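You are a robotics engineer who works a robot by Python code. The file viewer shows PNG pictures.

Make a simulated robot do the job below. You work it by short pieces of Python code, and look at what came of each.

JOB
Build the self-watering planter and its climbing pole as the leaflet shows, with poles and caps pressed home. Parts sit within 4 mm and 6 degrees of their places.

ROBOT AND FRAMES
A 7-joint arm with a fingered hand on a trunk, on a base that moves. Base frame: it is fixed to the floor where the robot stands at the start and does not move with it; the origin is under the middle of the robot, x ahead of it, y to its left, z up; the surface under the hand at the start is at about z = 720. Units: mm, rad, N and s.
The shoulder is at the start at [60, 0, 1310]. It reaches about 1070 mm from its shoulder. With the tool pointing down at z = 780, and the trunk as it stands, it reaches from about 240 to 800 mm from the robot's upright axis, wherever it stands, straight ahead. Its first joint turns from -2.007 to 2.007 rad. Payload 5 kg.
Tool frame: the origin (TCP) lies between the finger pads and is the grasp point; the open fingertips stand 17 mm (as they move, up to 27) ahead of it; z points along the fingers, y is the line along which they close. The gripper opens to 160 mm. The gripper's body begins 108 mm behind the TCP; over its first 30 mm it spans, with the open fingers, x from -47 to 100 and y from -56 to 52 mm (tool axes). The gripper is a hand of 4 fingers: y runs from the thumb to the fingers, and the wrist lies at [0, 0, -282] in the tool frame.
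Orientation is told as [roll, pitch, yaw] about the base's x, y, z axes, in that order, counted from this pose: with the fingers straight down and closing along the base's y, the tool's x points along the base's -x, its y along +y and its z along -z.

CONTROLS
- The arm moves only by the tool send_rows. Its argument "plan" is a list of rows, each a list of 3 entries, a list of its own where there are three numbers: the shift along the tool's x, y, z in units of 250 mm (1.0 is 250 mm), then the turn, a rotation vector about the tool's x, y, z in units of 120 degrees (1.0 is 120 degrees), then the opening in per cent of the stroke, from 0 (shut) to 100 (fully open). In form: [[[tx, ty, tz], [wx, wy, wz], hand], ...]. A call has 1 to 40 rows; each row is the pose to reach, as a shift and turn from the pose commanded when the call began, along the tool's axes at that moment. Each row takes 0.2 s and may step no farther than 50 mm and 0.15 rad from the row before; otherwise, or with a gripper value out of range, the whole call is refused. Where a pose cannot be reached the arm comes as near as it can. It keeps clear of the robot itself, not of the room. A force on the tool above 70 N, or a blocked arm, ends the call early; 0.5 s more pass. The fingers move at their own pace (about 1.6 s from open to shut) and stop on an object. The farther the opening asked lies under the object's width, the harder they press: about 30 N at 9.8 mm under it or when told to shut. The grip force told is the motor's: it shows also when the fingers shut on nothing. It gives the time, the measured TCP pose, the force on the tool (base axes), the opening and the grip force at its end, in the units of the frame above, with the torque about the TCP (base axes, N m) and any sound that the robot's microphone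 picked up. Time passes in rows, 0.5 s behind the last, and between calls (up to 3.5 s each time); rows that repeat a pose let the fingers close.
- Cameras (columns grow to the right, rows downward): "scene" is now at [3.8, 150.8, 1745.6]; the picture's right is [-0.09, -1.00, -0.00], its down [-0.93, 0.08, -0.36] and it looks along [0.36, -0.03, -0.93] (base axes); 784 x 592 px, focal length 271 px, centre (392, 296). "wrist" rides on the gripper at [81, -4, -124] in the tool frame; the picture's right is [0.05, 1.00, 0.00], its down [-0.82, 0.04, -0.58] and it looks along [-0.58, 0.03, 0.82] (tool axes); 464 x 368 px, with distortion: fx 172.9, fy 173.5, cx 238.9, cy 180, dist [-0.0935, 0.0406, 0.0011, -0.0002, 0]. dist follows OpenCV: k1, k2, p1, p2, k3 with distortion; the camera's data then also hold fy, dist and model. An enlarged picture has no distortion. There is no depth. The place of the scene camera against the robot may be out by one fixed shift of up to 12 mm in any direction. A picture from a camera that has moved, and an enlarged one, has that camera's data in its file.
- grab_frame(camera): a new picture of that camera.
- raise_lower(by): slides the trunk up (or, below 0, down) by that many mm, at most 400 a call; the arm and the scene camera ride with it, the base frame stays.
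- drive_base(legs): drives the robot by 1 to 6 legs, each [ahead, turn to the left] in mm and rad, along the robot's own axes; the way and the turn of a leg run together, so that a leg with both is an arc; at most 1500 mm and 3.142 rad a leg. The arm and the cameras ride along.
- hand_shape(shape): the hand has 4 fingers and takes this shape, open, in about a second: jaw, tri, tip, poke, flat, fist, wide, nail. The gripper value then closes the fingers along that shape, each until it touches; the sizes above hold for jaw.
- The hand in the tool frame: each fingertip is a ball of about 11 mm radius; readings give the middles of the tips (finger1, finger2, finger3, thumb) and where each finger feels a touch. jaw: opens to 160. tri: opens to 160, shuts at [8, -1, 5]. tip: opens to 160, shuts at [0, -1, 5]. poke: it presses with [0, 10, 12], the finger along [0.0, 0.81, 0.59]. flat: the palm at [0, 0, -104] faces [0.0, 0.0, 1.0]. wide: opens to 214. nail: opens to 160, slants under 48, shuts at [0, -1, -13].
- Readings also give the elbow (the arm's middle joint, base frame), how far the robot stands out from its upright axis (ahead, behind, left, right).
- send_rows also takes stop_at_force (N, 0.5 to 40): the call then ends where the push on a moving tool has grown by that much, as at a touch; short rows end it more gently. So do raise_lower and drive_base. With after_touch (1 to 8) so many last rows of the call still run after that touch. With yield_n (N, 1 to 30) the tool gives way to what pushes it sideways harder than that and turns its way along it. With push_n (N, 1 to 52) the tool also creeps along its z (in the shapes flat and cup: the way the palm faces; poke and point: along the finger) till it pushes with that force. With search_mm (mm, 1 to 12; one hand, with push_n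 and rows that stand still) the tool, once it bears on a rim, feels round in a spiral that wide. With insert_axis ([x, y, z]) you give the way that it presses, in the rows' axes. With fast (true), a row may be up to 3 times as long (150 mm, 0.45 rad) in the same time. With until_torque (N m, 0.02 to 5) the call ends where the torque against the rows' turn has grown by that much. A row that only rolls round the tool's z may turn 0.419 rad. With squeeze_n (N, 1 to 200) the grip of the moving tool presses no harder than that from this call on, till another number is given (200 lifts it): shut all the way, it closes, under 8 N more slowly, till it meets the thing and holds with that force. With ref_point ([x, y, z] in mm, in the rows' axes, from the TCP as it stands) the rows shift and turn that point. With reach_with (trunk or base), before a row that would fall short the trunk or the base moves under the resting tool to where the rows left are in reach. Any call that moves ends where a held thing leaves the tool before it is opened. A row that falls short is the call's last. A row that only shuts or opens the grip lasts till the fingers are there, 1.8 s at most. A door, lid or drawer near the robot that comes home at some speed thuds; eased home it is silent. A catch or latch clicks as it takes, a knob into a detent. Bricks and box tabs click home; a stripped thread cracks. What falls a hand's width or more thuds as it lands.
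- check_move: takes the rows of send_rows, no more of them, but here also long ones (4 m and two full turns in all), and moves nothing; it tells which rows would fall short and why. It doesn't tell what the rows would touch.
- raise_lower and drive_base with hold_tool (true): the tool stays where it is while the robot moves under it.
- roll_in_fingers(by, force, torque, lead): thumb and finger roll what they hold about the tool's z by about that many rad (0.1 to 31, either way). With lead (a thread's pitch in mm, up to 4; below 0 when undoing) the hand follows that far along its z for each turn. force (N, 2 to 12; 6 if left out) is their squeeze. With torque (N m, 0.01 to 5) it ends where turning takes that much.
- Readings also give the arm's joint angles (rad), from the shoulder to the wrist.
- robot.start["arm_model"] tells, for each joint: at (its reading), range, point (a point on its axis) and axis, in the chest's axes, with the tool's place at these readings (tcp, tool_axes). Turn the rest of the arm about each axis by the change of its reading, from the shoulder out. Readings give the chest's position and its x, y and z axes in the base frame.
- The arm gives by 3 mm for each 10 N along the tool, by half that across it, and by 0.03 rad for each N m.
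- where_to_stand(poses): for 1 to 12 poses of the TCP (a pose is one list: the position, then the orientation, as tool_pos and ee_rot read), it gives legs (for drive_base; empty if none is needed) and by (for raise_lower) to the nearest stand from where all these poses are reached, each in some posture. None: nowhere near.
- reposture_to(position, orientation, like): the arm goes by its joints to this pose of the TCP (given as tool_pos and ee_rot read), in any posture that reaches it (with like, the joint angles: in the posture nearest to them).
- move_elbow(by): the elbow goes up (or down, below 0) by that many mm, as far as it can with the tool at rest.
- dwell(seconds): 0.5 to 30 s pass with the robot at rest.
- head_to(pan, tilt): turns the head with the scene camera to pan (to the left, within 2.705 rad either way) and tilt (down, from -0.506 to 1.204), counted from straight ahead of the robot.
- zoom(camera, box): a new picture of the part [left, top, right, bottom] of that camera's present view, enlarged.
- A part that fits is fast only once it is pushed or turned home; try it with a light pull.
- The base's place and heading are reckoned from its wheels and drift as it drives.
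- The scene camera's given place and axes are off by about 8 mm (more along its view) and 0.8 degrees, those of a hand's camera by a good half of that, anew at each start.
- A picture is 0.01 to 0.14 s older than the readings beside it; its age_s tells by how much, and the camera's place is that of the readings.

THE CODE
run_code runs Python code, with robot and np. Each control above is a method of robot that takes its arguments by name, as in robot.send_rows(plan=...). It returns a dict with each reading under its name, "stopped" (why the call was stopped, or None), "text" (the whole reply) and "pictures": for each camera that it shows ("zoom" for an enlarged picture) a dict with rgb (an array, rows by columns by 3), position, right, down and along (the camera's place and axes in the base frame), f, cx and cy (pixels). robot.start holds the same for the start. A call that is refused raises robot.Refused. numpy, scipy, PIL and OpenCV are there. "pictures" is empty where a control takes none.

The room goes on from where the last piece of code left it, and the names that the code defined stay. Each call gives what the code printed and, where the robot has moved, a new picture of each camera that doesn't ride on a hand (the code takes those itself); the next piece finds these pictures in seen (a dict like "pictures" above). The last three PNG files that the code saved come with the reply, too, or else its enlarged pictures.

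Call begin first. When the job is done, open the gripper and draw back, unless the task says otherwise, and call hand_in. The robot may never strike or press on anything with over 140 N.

Request:
begin()

```text
The code runs in /workdir/runs/start0.
time_s: 0.0
tool_pos: [359.9, -364.6, 1003.6]
ee_rot: [-0.001, 0.0, 0.0]
force: [0.6, -0.7, 0.4]
moment: [0.01, -0.02, -0.02]
width: 160.1
finger_force: 0.1
shape: jaw
fingertips: [[29.3, 89.3, 7.4], [0.2, 90.2, 7.0], [-30.3, 90.0, 7.2], [0.0, -92.3, 4.1]]
joint angles: [1.072, 0.595, 0.222, 2.051, -0.405, 0.602, -2.395]
elbow: [187.8, -215.5, 1610.4]
trunk travel left (down, up): [-919.0, 71.0]
robot x, y, heading: [1.2, -0.3, -0.002]
stands out: [427.0, 302.0, 345.0, 472.0]
chest position: [-0.2, -0.0, 1310.5]
chest axes: [[1.0, 0.0, 0.0], [0.0, 1.0, 0.0001], [0.0, -0.0001, 1.0]]
head pan, tilt: [-0.089, 1.201]
at 0 s; pictures: scene
```

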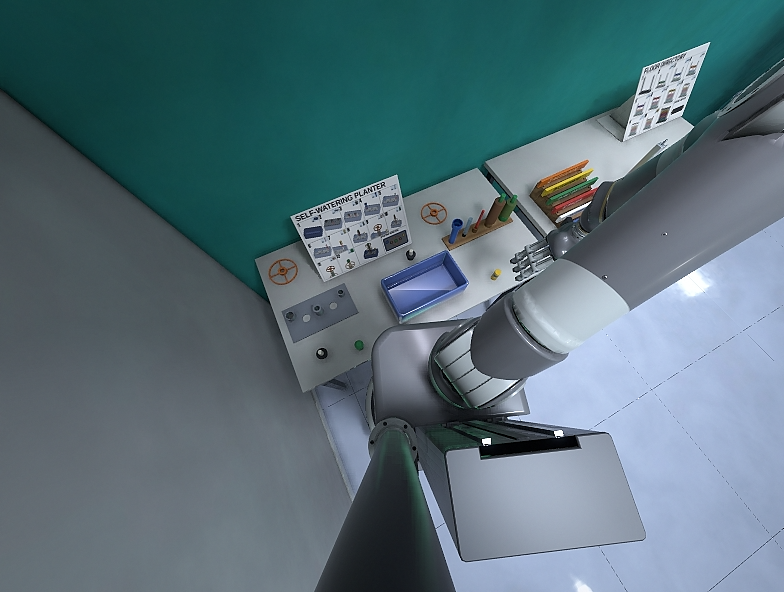

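```python
from PIL import Image
import json
print(robot.start.keys())
print(robot.start['arm_model'])
print({k:v for k,v in robot.start['pictures']['scene'].items() if k!='rgb'})
def Z(cam,box,name):
    r=robot.zoom(camera=cam,box=box)
    p=r['pictures']['zoom']
    Image.fromarray(p['rgb']).save(name)
    return p
p1=Z('scene',[285,170,420,285],'z1.png')
p2=Z('scene',[250,240,410,400],'z2.png')
p3=Z('scene',[370,165,540,330],'z3.png')
print(p1['rgb'].shape)
```

```text
dict_keys(['stopped', 'text', 'time_s', 'tool_pos', 'ee_rot', 'force', 'moment', 'width', 'finger_force', 'shape', 'fingertips', 'joint angles', 'elbow', 'trunk travel left (down, up)', 'robot x, y, heading', 'stands out', 'chest position', 'chest axes', 'head pan, tilt', 'pictures', 'arm_model'])
{'at': [1.07198, 0.59551, 0.22166, 2.05111, -0.40509, 0.60301, -2.39389], 'range': [[-1.95477, 1.95477], [-0.31416, 2.70526], [-2.56563, 2.56563], [0.03491, 2.56563], [-2.86234, 2.86234], [-2.86234, 2.86234], [-3.00197, 3.00197]], 'point': [[60.0, 0.1, -99.9], [60.0, 0.1, 0.1], [91.1, -57.1, 96.2], [186.7, -214.3, 298.7], [255.7, -281.4, 208.6], [359.9, -363.8, -23.4], [359.9, -363.8, -93.4]], 'axis': [[0.0, -0.0001, -1.0], [0.8782, 0.4784, 0.0], [0.2683, -0.4926, 0.8279], [0.7696, 0.6265, 0.1233], [0.3899, -0.3082, -0.8678], [0.6349, 0.5888, -0.5002], [0.0, 0.0, -1.0]], 'slides': [False, False, False, False, False, False, False], 'tcp': [359.9, -363.8, -305.1], 'tool_axes': [[-1.0, 0.0, 0.0], [0.0, 1.0, 0.0], [0.0, 0.0, -1.0]]}
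{'position': array([   3.8,  150.8, 1745.6]), 'right': array([-8.820e-02, -9.961e-01, -1.000e-04]), 'down': array([-0.9284,  0.0822, -0.3623]), 'along': array([ 0.3609, -0.0319, -0.9321]), 'f': 271.3, 'cx': 392.0, 'cy': 296.0, 'age_s': 0.043}
(592, 784, 3)
at 0 s; pictures: z1.png, z2.png, z3.png
```

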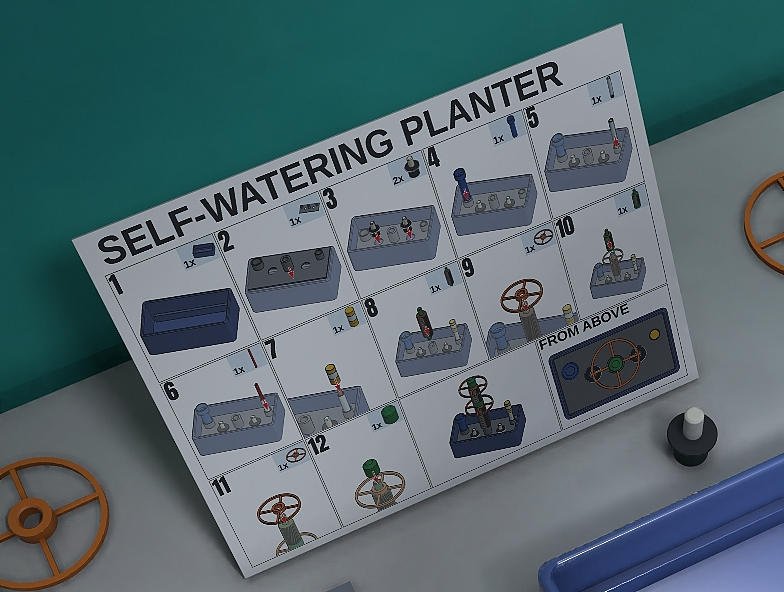

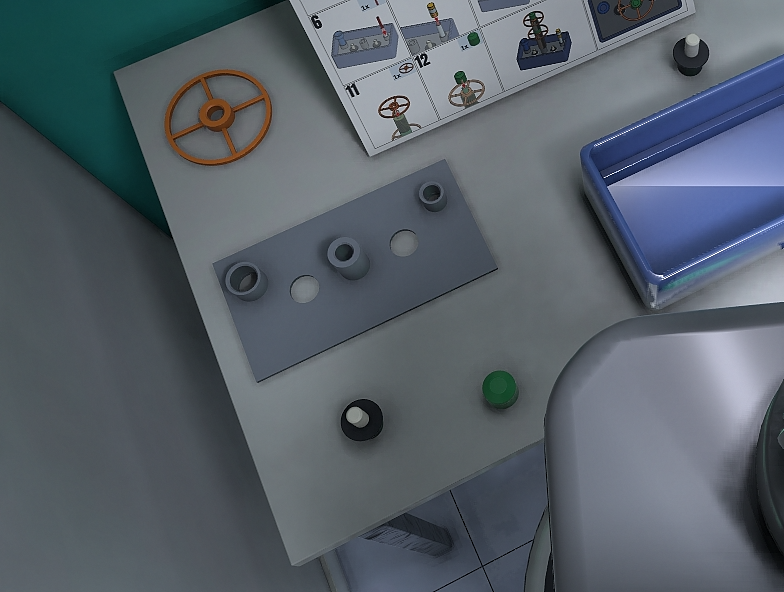

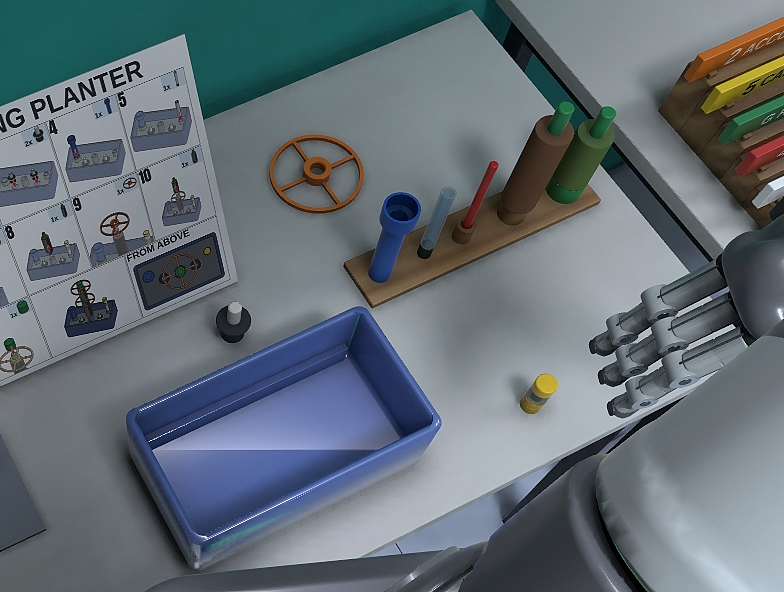

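```python
def ray(p,u,v):
    d=np.array(p['along'])+np.array(p['right'])*(u-p['cx'])/p['f']+np.array(p['down'])*(v-p['cy'])/p['f']
    return np.array(p['position'],float),d/np.linalg.norm(d)
def onz(p,u,v,z):
    o,d=ray(p,u,v); return o+d*(z-o[2])/d[2]
def proj(p,X):
    X=np.array(X,float)-np.array(p['position'])
    z=X@np.array(p['along'])
    return np.stack([p['cx']+p['f']*(X@np.array(p['right']))/z,p['cy']+p['f']*(X@np.array(p['down']))/z],-1)
np.set_printoptions(precision=1,suppress=True)
for n,(p,u,v,z) in dict(tFL=(p2,114,72,720),tNL=(p2,293,565,720),tFR=(p3,472,11,720),w1=(p2,218,118,725),pl1=(p2,213,263,724),pl2=(p2,444,159,724),pl3=(p2,497,268,724),pl4=(p2,258,381,724),wick1=(p2,362,420,740),gcap=(p2,499,385,745),wick2=(p3,233,321,740),ycap=(p3,533,405,720),w2=(p3,316,173,725),tub1=(p3,129,412,800),tub2=(p3,362,306,800),tub3=(p3,441,421,800),tub4=(p3,196,545,800),blue=(p3,380,274,730),clear=(p3,425,253,730),red=(p3,462,236,730),brown=(p3,511,214,730),green=(p3,563,195,730),lf1=(p2,370,155,720),lf2=(p2,694,12,720),tN=(p3,560,445,720)).items():
    print(n,onz(p,u,v,z))
print({k:v for k,v in p1.items() if k!='rgb'})
r=robot.grab_frame(camera='wrist'); Image.fromarray(r['pictures']['wrist']['rgb']).save('w.png')
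print({k:v for k,v in r['pictures']['wrist'].items() if k!='rgb'})
```

```text
tFL [619.8 685.5 720. ]
tNL [ 60.7 463.2 720. ]
tFR [1042.4 -366.2  720. ]
w1 [546.9 560.3 725. ]
pl1 [374.1 556.2 724. ]
pl2 [474.1 307.4 724. ]
pl3 [341.8 254.1 724. ]
pl4 [242.2 502.9 724. ]
wick1 [190.1 392.9 740. ]
gcap [211.9 255.4 745. ]
wick2 [573.8  21.1 740. ]
ycap [ 443.9 -315.7  720. ]
w2 [ 787.1 -110.7  725. ]
tub1 [439.5 151.9 800. ]
tub2 [ 546.1 -116.6  800. ]
tub3 [ 399.8 -177.7  800. ]
tub4 [286.1  95.4 800. ]
blue [ 628.5 -165.3  730. ]
clear [ 653.2 -225.3  730. ]
red [ 673.5 -275.3  730. ]
brown [ 700.2 -342.6  730. ]
green [ 722.5 -413.9  730. ]
lf1 [488.1 390.3 720. ]
lf2 [640.6   8.1 720. ]
tN [ 391.7 -335.1  720. ]
{'position': array([   3.8,  150.8, 1745.6]), 'right': array([-0.1, -1. , -0. ]), 'down': array([-0.9,  0.1, -0.4]), 'along': array([ 0.4, -0. , -0.9]), 'f': 1396.7, 'cx': 595.3, 'cy': 648.6, 'age_s': 0.043}
{'position': array([ 277.3, -368.7, 1128.2]), 'right': array([-0.1,  1. , -0. ]), 'down': array([0.8, 0. , 0.6]), 'along': array([ 0.6,  0. , -0.8]), 'f': 172.9, 'cx': 238.9, 'cy': 180.0, 'fy': 173.5, 'dist': array([-0.1,  0. ,  0. , -0. ,  0. ]), 'model': 'radial', 'age_s': 0.03}
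at 0 s; pictures: w.png
```

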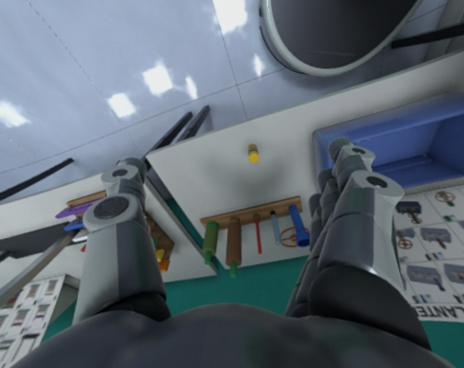

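```python
import time, cv2, pickle
from scipy.spatial.transform import Rotation as Rot, Slerp
from scipy.optimize import least_squares
np.set_printoptions(precision=2,suppress=True,linewidth=160)
R0=np.diag([-1.,1,-1])
def Rof(e): return Rot.from_euler('xyz',e).as_matrix()@R0
def eof(R): return Rot.from_matrix(R@R0.T).as_euler('xyz')
def Rz(a): return Rot.from_rotvec([0,0,a]).as_matrix()
def Rx(a): return Rot.from_rotvec([a,0,0]).as_matrix()
def Ry(a): return Rot.from_rotvec([0,a,0]).as_matrix()
S={'r':robot.start,'g':100.}
def upd(r):
    if 'tool_pos' in r: S['r']=r
    return r
def pose():
    r=S['r']; return np.array(r['tool_pos'],float),Rof(r['ee_rot'])
def brief(r=None):
    r=r or S['r']
    print('t',r.get('time_s'),'pos',r['tool_pos'],'rot',r['ee_rot'],'F',r['force'],'M',r['moment'],'w',r['width'],'ff',r['finger_force'],'stop',r['stopped'])
A=onz(p1,246,577,720);B=onz(p1,697,378,720)
print(A,B,np.linalg.norm(A-B))
ex=(B-A)/np.linalg.norm(B-A); n=np.array([-ex[1],ex[0],0])
def f(x):
    up=n*np.cos(x[0])+np.array([0,0,1])*np.sin(x[0])
    return np.r_[proj(p1,A+up*x[1])-[73,239],proj(p1,B+up*x[1])-[622,24]]
s=least_squares(f,[1,300]);print(s.x,s.fun,n)
print(r['text'])
```

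```text
[487.18 389.94 720.  ] [639.63   7.59 720.  ] 411.6192955360277
[  1.04 295.75] [ 1.29 -0.91  0.29  0.19] [0.93 0.37 0.  ]
taken
at 0 s; pictures: none, as the robot has not moved
```

```python
YT=0.380
ea=np.array([np.cos(YT),np.sin(YT),0]); eb=np.array([-np.sin(YT),np.cos(YT),0]); ez=np.array([0,0,1.])
def T2B(a,b,z): return ea*a+eb*b+ez*z
def B2T(X): X=np.array(X,float); return np.stack([X@ea,X@eb,X@ez],-1)
def mkrows(wps,g=None,step=40,ang=0.12,start=None):
    # wps: list of (pos,R) in base; relative to measured pose
    P0,Q0=start or pose(); g=S['g'] if g is None else g
    rows=[];Pp,Qp=P0,Q0
    for P,Q in wps:
        P=np.array(P,float) if P is not None else Pp; Q=Qp if Q is None else Q
        rv=Rot.from_matrix(Qp.T@Q).as_rotvec()
        n=max(1,int(np.ceil(max(np.linalg.norm(P-Pp)/step,np.linalg.norm(rv)/ang))))
        for i in range(1,n+1):
            t=i/n; Pi=Pp+(P-Pp)*t; Qi=Qp@Rot.from_rotvec(rv*t).as_matrix()
            rows.append([(Q0.T@(Pi-P0)/250).tolist(),(Rot.from_matrix(Q0.T@Qi).as_rotvec()/(2*np.pi/3)).tolist(),float(g)])
        Pp,Qp=P,Q
    return rows
def send(rows,quiet=False,**kw):
    r=upd(robot.send_rows(plan=rows,**kw)); S['g']=rows[-1][2]
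    if not quiet or r['stopped']: brief(r)
    return r
def path(wps,g=None,step=40,ang=0.12,hold=0,quiet=False,**kw):
    rows=mkrows(wps,g,step,ang); rows+= [rows[-1]]*hold
    assert len(rows)<=40,len(rows)
    return send(rows,quiet,**kw)
def move(P,Q=None,**kw): return path([(P,Q)],**kw)
def chk(wps):
    rows=mkrows(wps,step=200,ang=0.5)
    r=robot.check_move(plan=rows); print(r['text']); return r
def save(p,name,scale=1):
    im=Image.fromarray(p['rgb'])
    if scale!=1: im=im.resize((int(im.width*scale),int(im.height*scale)),Image.LANCZOS)
    im.save(name)
def W(name=None,scale=2):
    p=robot.grab_frame(camera='wrist')['pictures']['wrist']
    if name: save(p,name,scale)
    return p
Q=Rof([0,-0.25,YT])
wps=[([360,-364,1080],None),(T2B(470,-20,1030),Q)]
chk(wps)
```

```text
every row is in reach
fingertips at the last pose, as now bent (base frame): [[385.0, 230.0, 1017.0], [412.0, 241.0, 1025.0], [439.0, 251.0, 1032.0], [479.0, 71.0, 1027.0]]
at 0 s; pictures: scene
```

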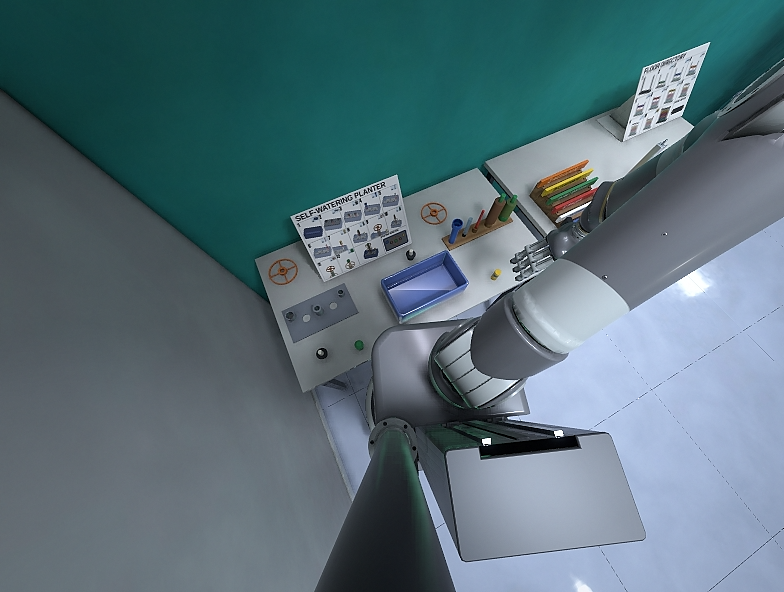

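```python
r=path(wps); print(r['text'])
pw=W('w.png')
```

```text
t 3.7 pos [444.7, 157.3, 1030.8] rot [-0.002, -0.245, 0.377] F [0.2, 0.6, 1.2] M [-0.03, -0.02, 0.02] w 160.1 ff 0.2 stop None
time_s: 3.7
tool_pos: [444.7, 157.3, 1030.8]
ee_rot: [-0.002, -0.245, 0.377]
force: [0.2, 0.6, 1.2]
moment: [-0.03, -0.02, 0.02]
width: 160.1
finger_force: 0.2
shape: jaw
fingertips: [[30.3, 89.9, 6.2], [0.0, 90.1, 5.0], [-29.9, 89.5, 5.7], [0.0, -92.3, 4.1]]
joint angles: [-0.291, 0.356, 0.106, 2.429, -0.396, 0.138, -1.239]
elbow: [222.1, 54.3, 1657.7]
joints allow a turn about the tool's z of: [6.109, -2.443]
trunk travel left (down, up): [-919.0, 71.0]
robot x, y, heading: [1.2, -0.3, -0.002]
stands out: [498.0, 302.0, 345.0, 345.0]
chest position: [-0.2, -0.1, 1310.5]
chest axes: [[1.0, 0.0, 0.0], [0.0, 1.0, 0.0002], [0.0, -0.0002, 1.0]]
head pan, tilt: [-0.089, 1.201]
at 4 s; pictures: scene, w.png
```

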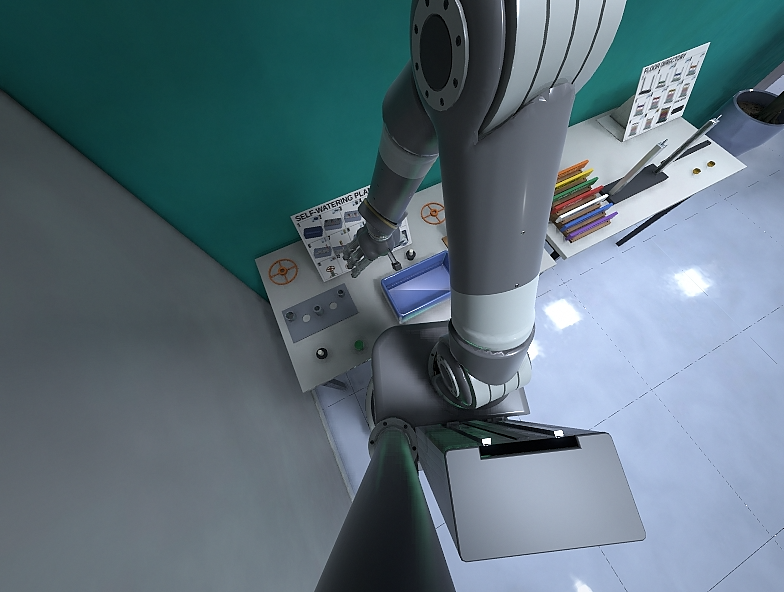

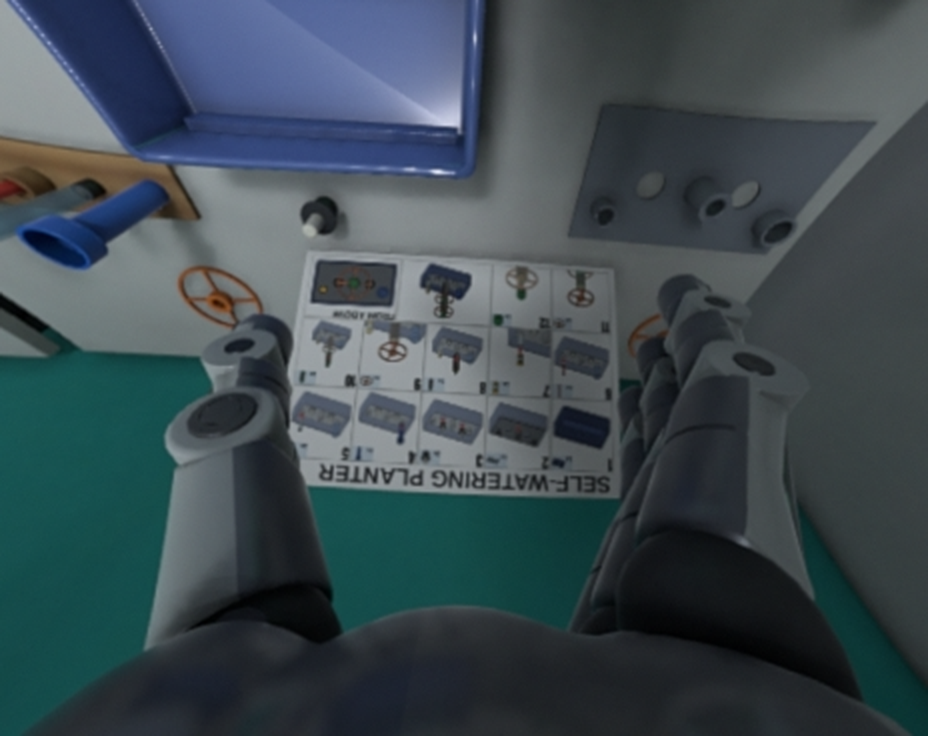

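```python
move(T2B(570,-35,915),Rof([0,-0.35,YT]))
pw=W('w.png')
def WZ(box,name=None,rot=True):
    p=robot.zoom(camera='wrist',box=[int(round(x)) for x in box])['pictures']['zoom']
    if name:
        im=Image.fromarray(p['rgb'])
        if rot: im=im.rotate(180)
        im=im.resize((im.width*2,im.height*2),Image.LANCZOS)
        im.save(name)
    return p
z=WZ([130,90,330,250],'z1.png'); print(z['rgb'].shape,{k:v for k,v in z.items() if k!='rgb'})
```

```text
t 5.0 pos [540.4, 178.7, 914.0] rot [0.003, -0.356, 0.378] F [0.2, -0.6, -0.2] M [0.0, -0.03, -0.01] w 160.1 ff 0.1 stop None
(374, 464, 3) {'position': array([ 431.7,  130.1, 1005. ]), 'right': array([-0.42,  0.91, -0.01]), 'down': array([0.51, 0.25, 0.82]), 'along': array([ 0.75,  0.34, -0.57]), 'f': 382.9, 'cx': 253.2, 'cy': 210.9, 'age_s': 0.037}
at 5 s; pictures: scene, w.png, z1.png
```

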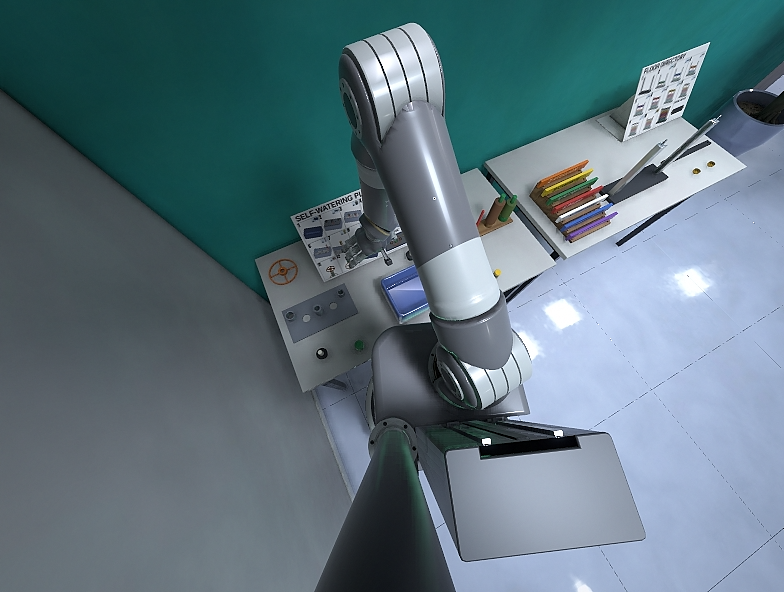

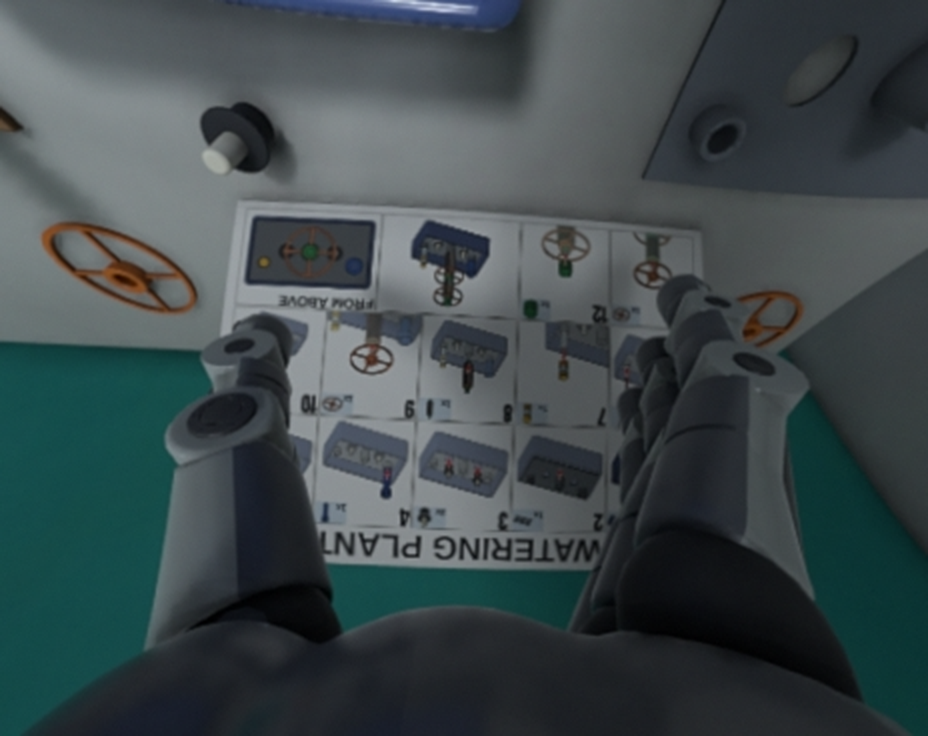

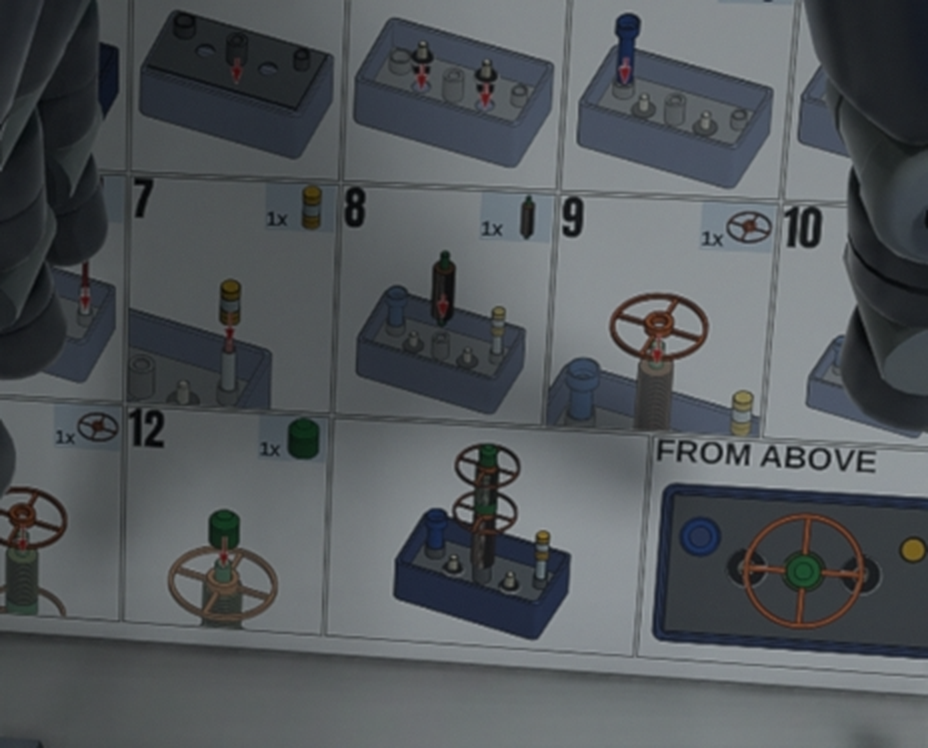

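```python
z=WZ([115,98,195,160],'z1.png')
z=WZ([188,100,268,162],'z2.png')
z=WZ([185,205,265,270],'z3.png')
```

```text
at 5 s; pictures: z1.png, z2.png, z3.png
```

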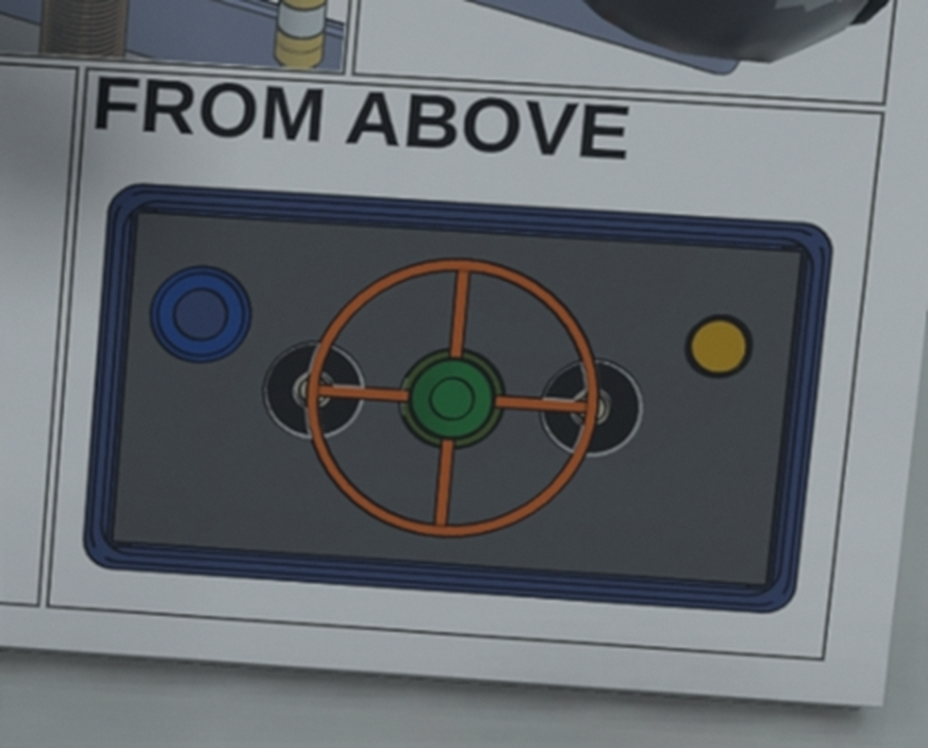

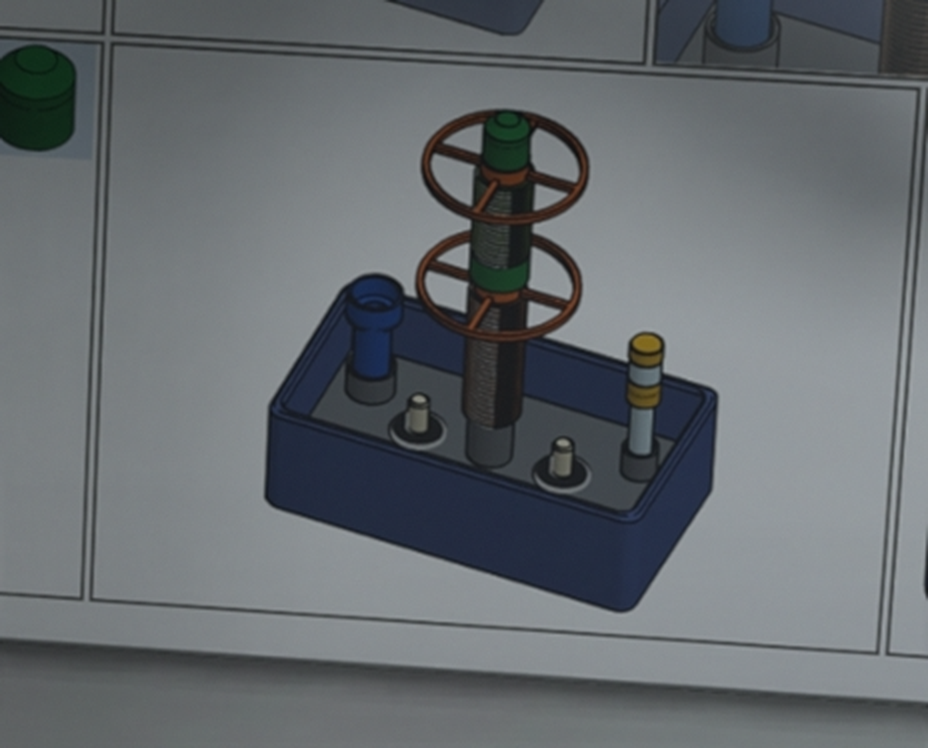

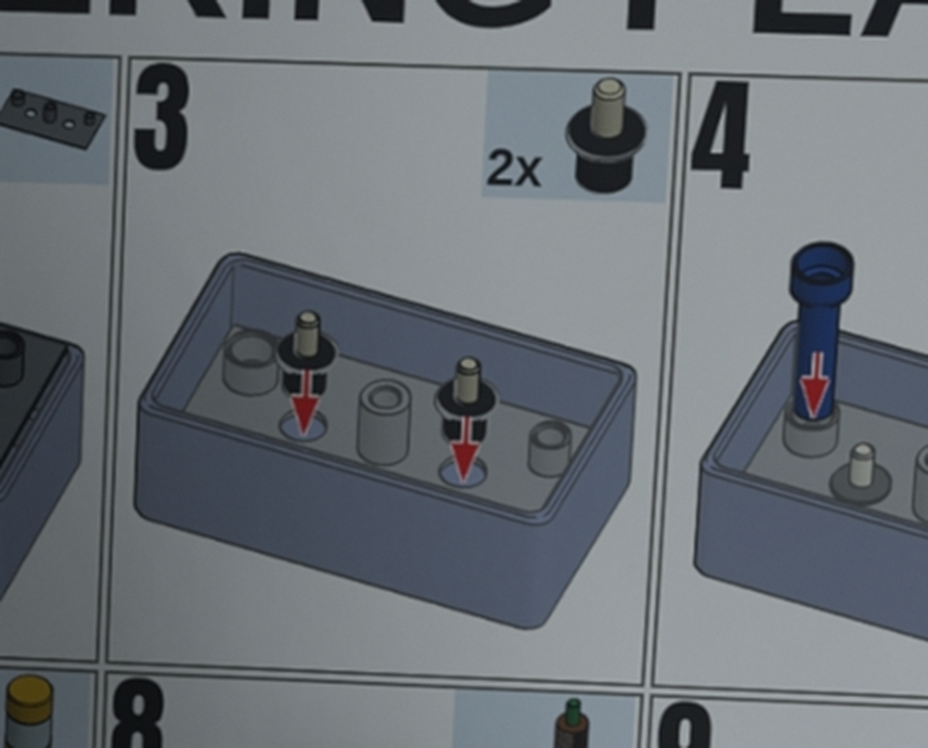

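```python
z=WZ([245,205,325,270],'z1.png')
z=WZ([225,152,305,215],'z2.png')
z=WZ([145,150,225,215],'z3.png')
```

```text
at 5 s; pictures: z1.png, z2.png, z3.png
```

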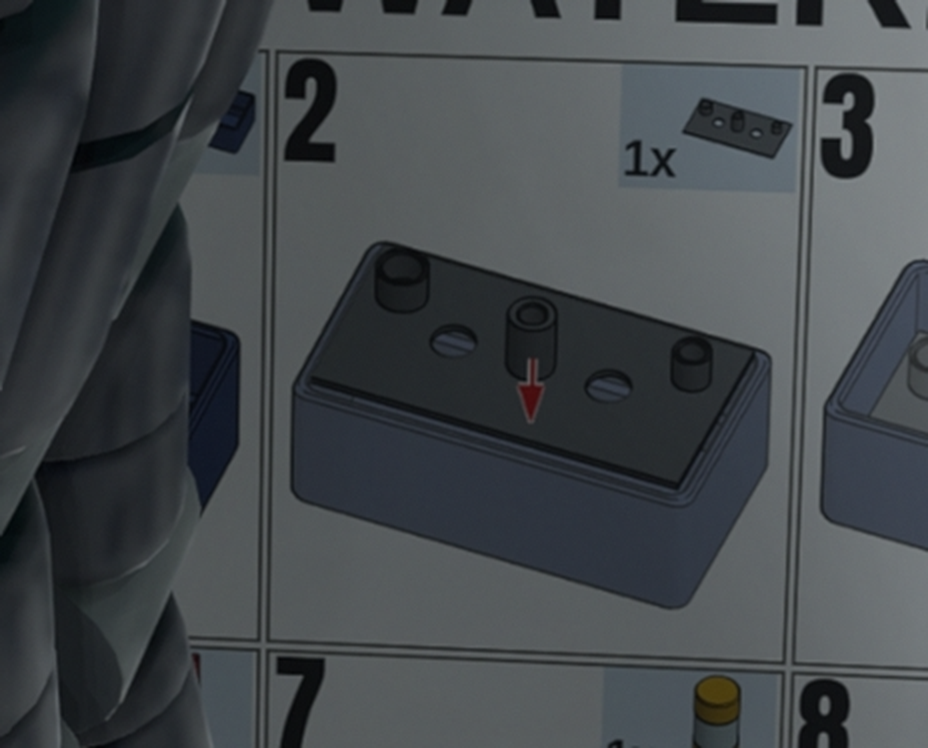

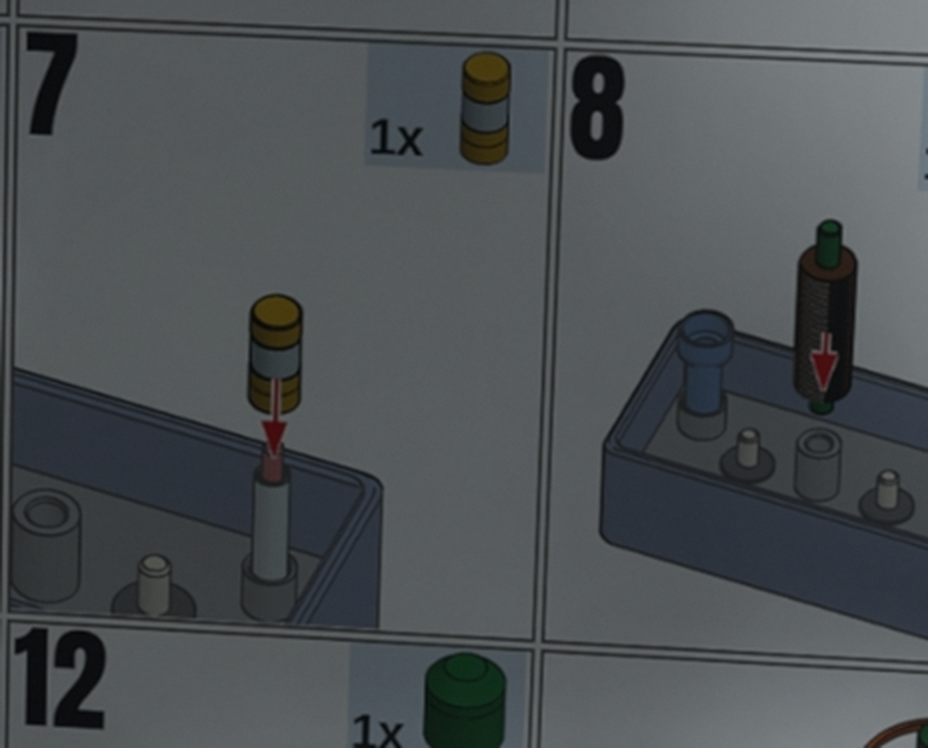

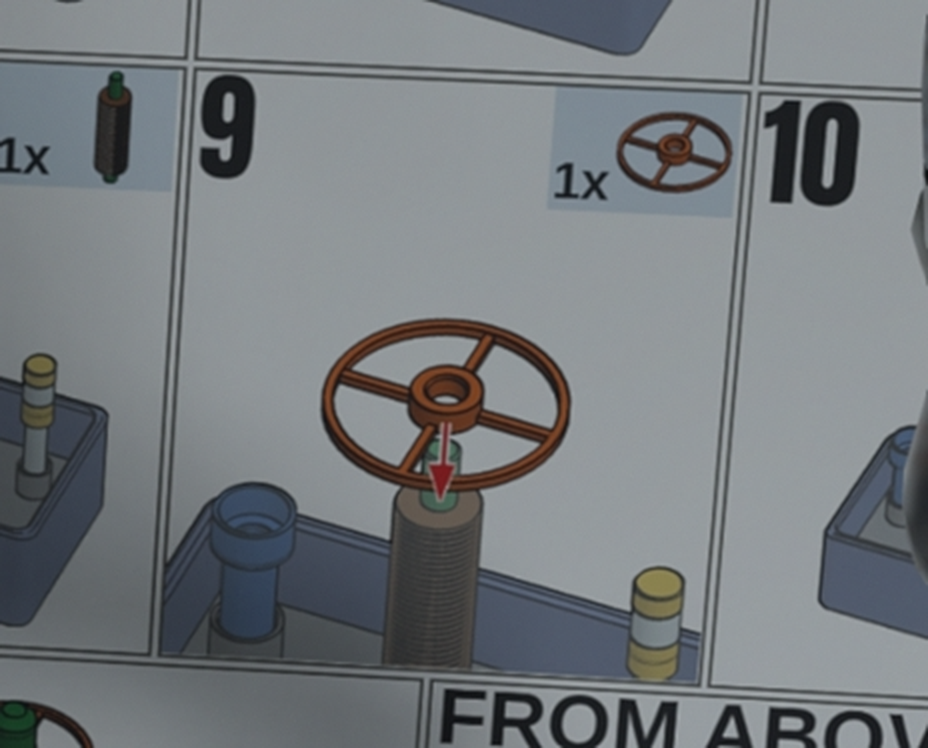

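```python
LA=A.copy(); Lex=ex.copy(); Lup=n*np.cos(1.04)+ez*np.sin(1.04)
def wproj(p,X):
    X=np.atleast_2d(np.array(X,float))-np.array(p['position'])
    c=np.stack([X@np.array(p['right']),X@np.array(p['down']),X@np.array(p['along'])],-1)
    K=np.array([[p['f'],0,p['cx']],[0,p.get('fy',p['f']),p['cy']],[0,0,1]])
    uv,_=cv2.projectPoints(c,np.zeros(3),np.zeros(3),K,np.array(p.get('dist',[0,0,0,0,0]),float))
    return uv[:,0,:]
def WZat(X,half=40,name=None,rot=True):
    p=W(); u,v=wproj(p,X)[0]
    hw,hh=half,half*368/464
    u=np.clip(u,hw,464-hw); v=np.clip(v,hh,368-hh)
    return WZ([u-hw,v-hh,u+hw,v+hh],name,rot)
def panel(c,r): return LA+Lex*(12+(c+0.5)*77.5)+Lup*(12+(2.5-r)*80)
move(T2B(570,-140,915),Rof([0,-0.35,YT]))
WZat(panel(3.6,0),48,'z1.png');WZat(panel(4,1),40,'z2.png');
```

```text
t 6.1 pos [582.0, 81.8, 916.2] rot [0.003, -0.35, 0.383] F [0.6, -1.0, 0.2] M [0.04, -0.01, -0.03] w 160.1 ff 0.1 stop None
at 6 s; pictures: scene, z1.png, z2.png
```

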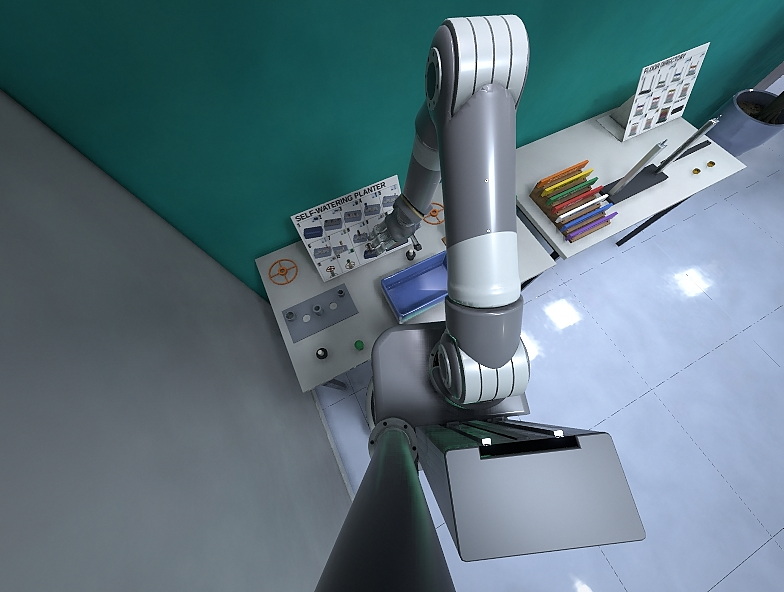

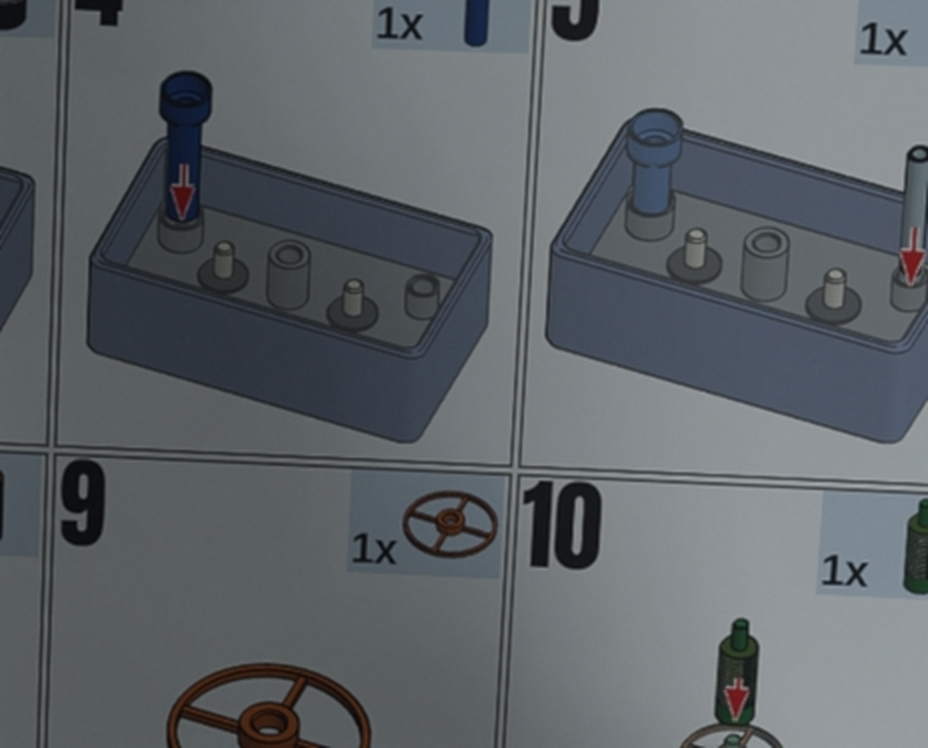

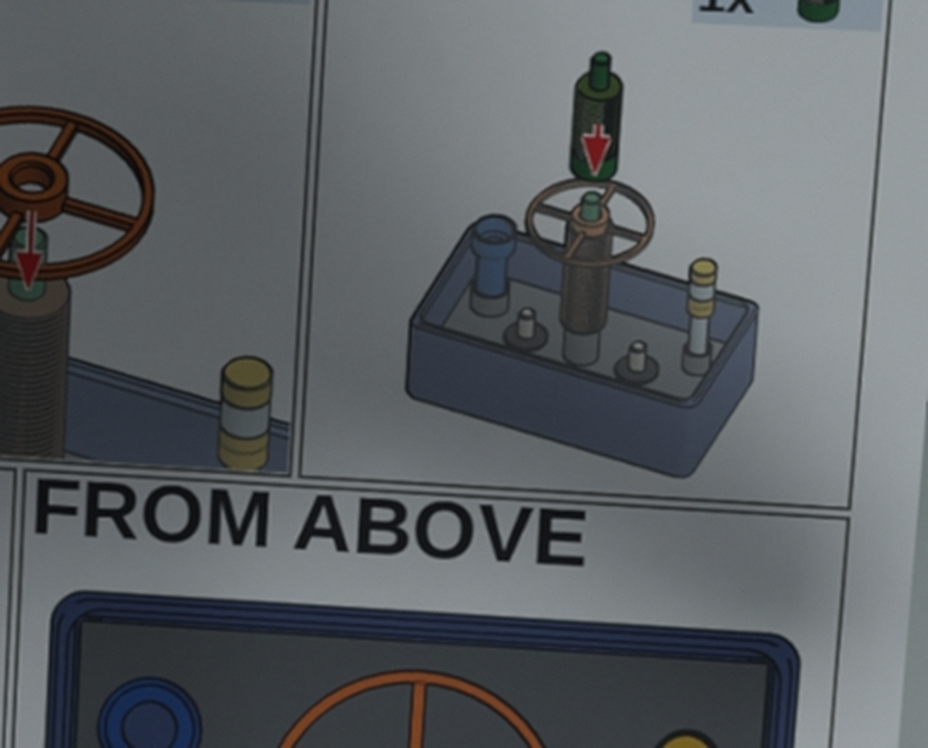

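```python
move(T2B(570,90,915),Rof([0,-0.35,YT]))
WZat(panel(0,0),40,'z1.png');WZat(panel(0,1),40,'z2.png');WZat(panel(0.5,2),52,'z3.png');
```

```text
t 7.9 pos [496.4, 294.5, 914.1] rot [0.0, -0.348, 0.381] F [-0.5, -0.7, 0.2] M [0.03, -0.01, -0.01] w 160.1 ff 0.1 stop None
at 8 s; pictures: scene, z1.png, z2.png, z3.png
```

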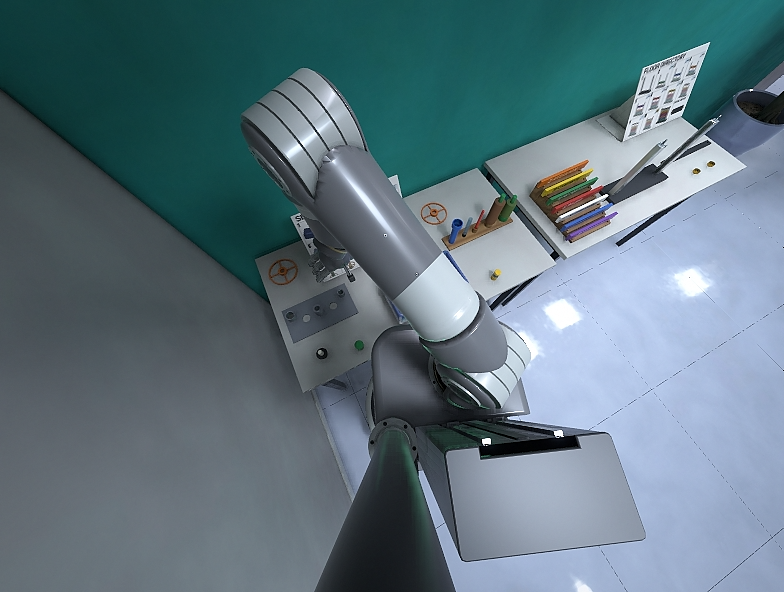

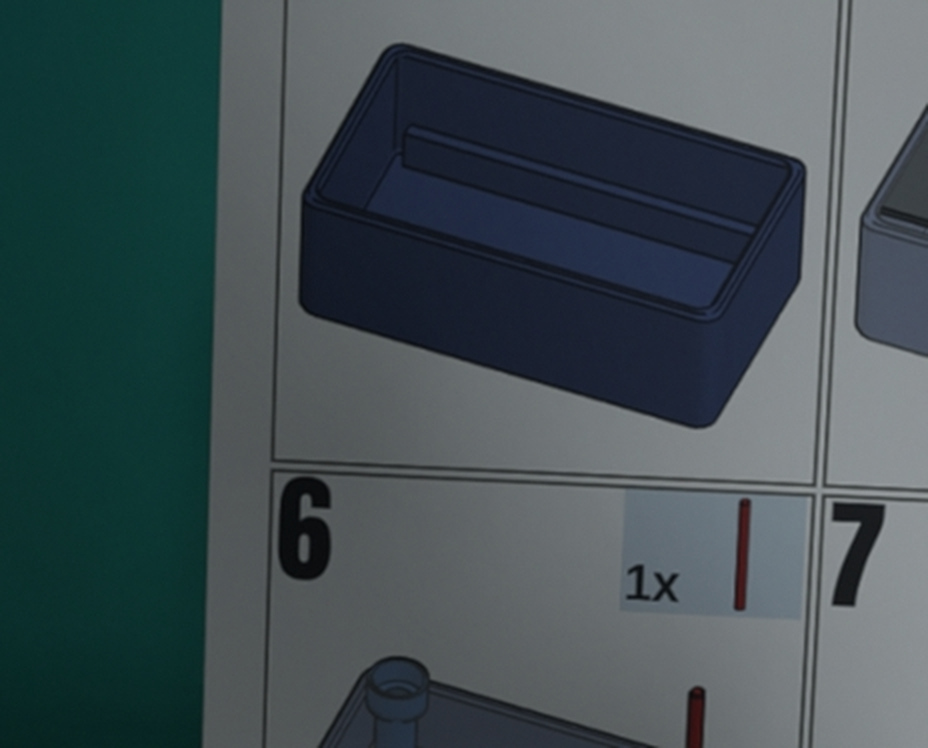

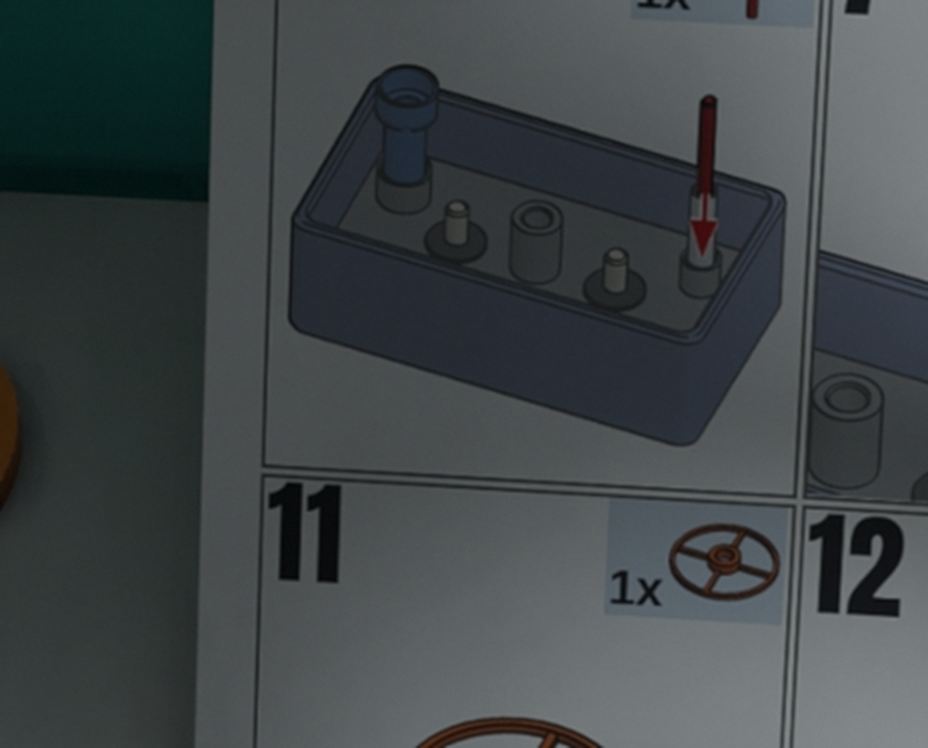

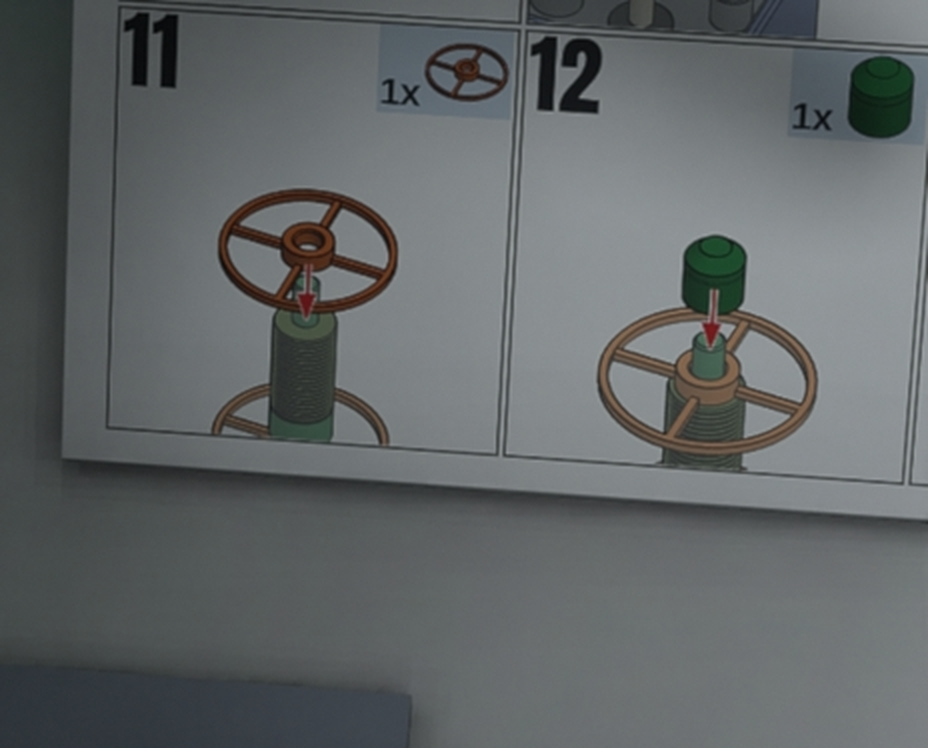

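```python
sc=robot.start['pictures']['scene']
for uv in [(335,455),(350,490),(320,420)]: print('wall foot',B2T(onz(sc,*uv,0)))
S['cmd']=pose(); LOG=[]
def apply_row(c,row):
    P,Q=c; return P+Q@np.array(row[0])*250, Q@Rot.from_rotvec(np.array(row[1])*2*np.pi/3).as_matrix()
def send(rows,quiet=False,**kw):
    r=upd(robot.send_rows(plan=rows,**kw)); S['g']=rows[-1][2]
    special=any(k in kw for k in ('push_n','yield_n','search_mm','ref_point','reach_with'))
    if r['stopped'] or special: S['cmd']=pose(); S['n']=1
    else: S['cmd']=apply_row(S['cmd'],rows[-1])
    P,Q=pose(); e=P-S['cmd'][0]; er=Rot.from_matrix(Q@S['cmd'][1].T).as_rotvec()
    LOG.append((S['cmd'],r))
    if not quiet or r['stopped']:
        print('t',r.get('time_s'),'abz',B2T(P),'rot',r['ee_rot'],'err',e,er*1000,'F',r['force'],'M',r['moment'],'w',r['width'],'ff',r['finger_force'],'stop',r['stopped'])
    for k in r:
        if 'sound' in k or 'heard' in k: print(k,r[k])
    return r
def path(wps,g=None,step=40,ang=0.12,hold=0,quiet=False,**kw):
    rows=mkrows(wps,g,step,ang,start=S['cmd']); rows+= [rows[-1]]*hold
    assert len(rows)<=40,len(rows)
    return send(rows,quiet,**kw)
def V(yaw,pitch=0,roll=0): return Rof([roll,pitch,YT+yaw])
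CAMT=np.array([81,-4,-124.])
def campose_for(Xc,Q): return np.array(Xc)-Q@CAMT
PLC=T2B(483,243,724)
def viewpose(X,yaw,h=230,off=50,pitch=0,roll=0):
    Q=V(yaw,pitch,roll); hd=Rz(YT+yaw)@np.array([1,0,0.])
    return campose_for(np.array(X)-hd*off+ez*h,Q),Q
P,Q=viewpose(PLC,0,h=270)
print(B2T(P))
path([(T2B(500,150,930),V(0)),(P,Q)],hold=1)
pw=W('w.png')
Pm,Qm=pose(); print(Qm.T@(pw['position']-Pm), Qm.T@pw['right'],Qm.T@pw['along'])
print(S['r']['text'])
```

```text
wall foot [-46.19 551.3    0.  ]
wall foot [-235.85  542.34    0.  ]
wall foot [159.63 561.03   0.  ]
[514. 247. 870.]
t 9.7 abz [514.33 245.97 869.8 ] rot [-0.003, 0.002, 0.382] err [ 0.68 -0.83 -0.2 ] [-3.53  0.74  2.  ] F [0.2, -0.3, 0.4] M [0.04, -0.02, 0.01] w 160.1 ff 0.0 stop None
[  82.02   -3.52 -124.83] [ 0.05  1.   -0.  ] [-0.58  0.03  0.82]
time_s: 9.7
tool_pos: [386.4, 419.2, 869.8]
ee_rot: [-0.003, 0.002, 0.382]
force: [0.2, -0.3, 0.4]
moment: [0.04, -0.02, 0.01]
width: 160.1
finger_force: 0.0
shape: jaw
fingertips: [[30.3, 89.9, 6.2], [0.0, 90.1, 5.0], [-29.9, 89.5, 5.7], [0.0, -92.3, 4.1]]
joint angles: [-0.894, 0.967, 0.024, 1.77, -0.176, 0.475, -1.114]
elbow: [275.2, 264.5, 1498.5]
joints allow a turn about the tool's z of: [5.411, -2.443]
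trunk travel left (down, up): [-919.0, 71.0]
robot x, y, heading: [1.2, -0.3, -0.002]
stands out: [453.0, 302.0, 530.0, 345.0]
chest position: [0.4, -1.2, 1309.5]
chest axes: [[1.0, -0.0001, -0.0001], [0.0001, 1.0, 0.0004], [0.0001, -0.0004, 1.0]]
head pan, tilt: [-0.089, 1.201]
at 10 s; pictures: scene, w.png
```

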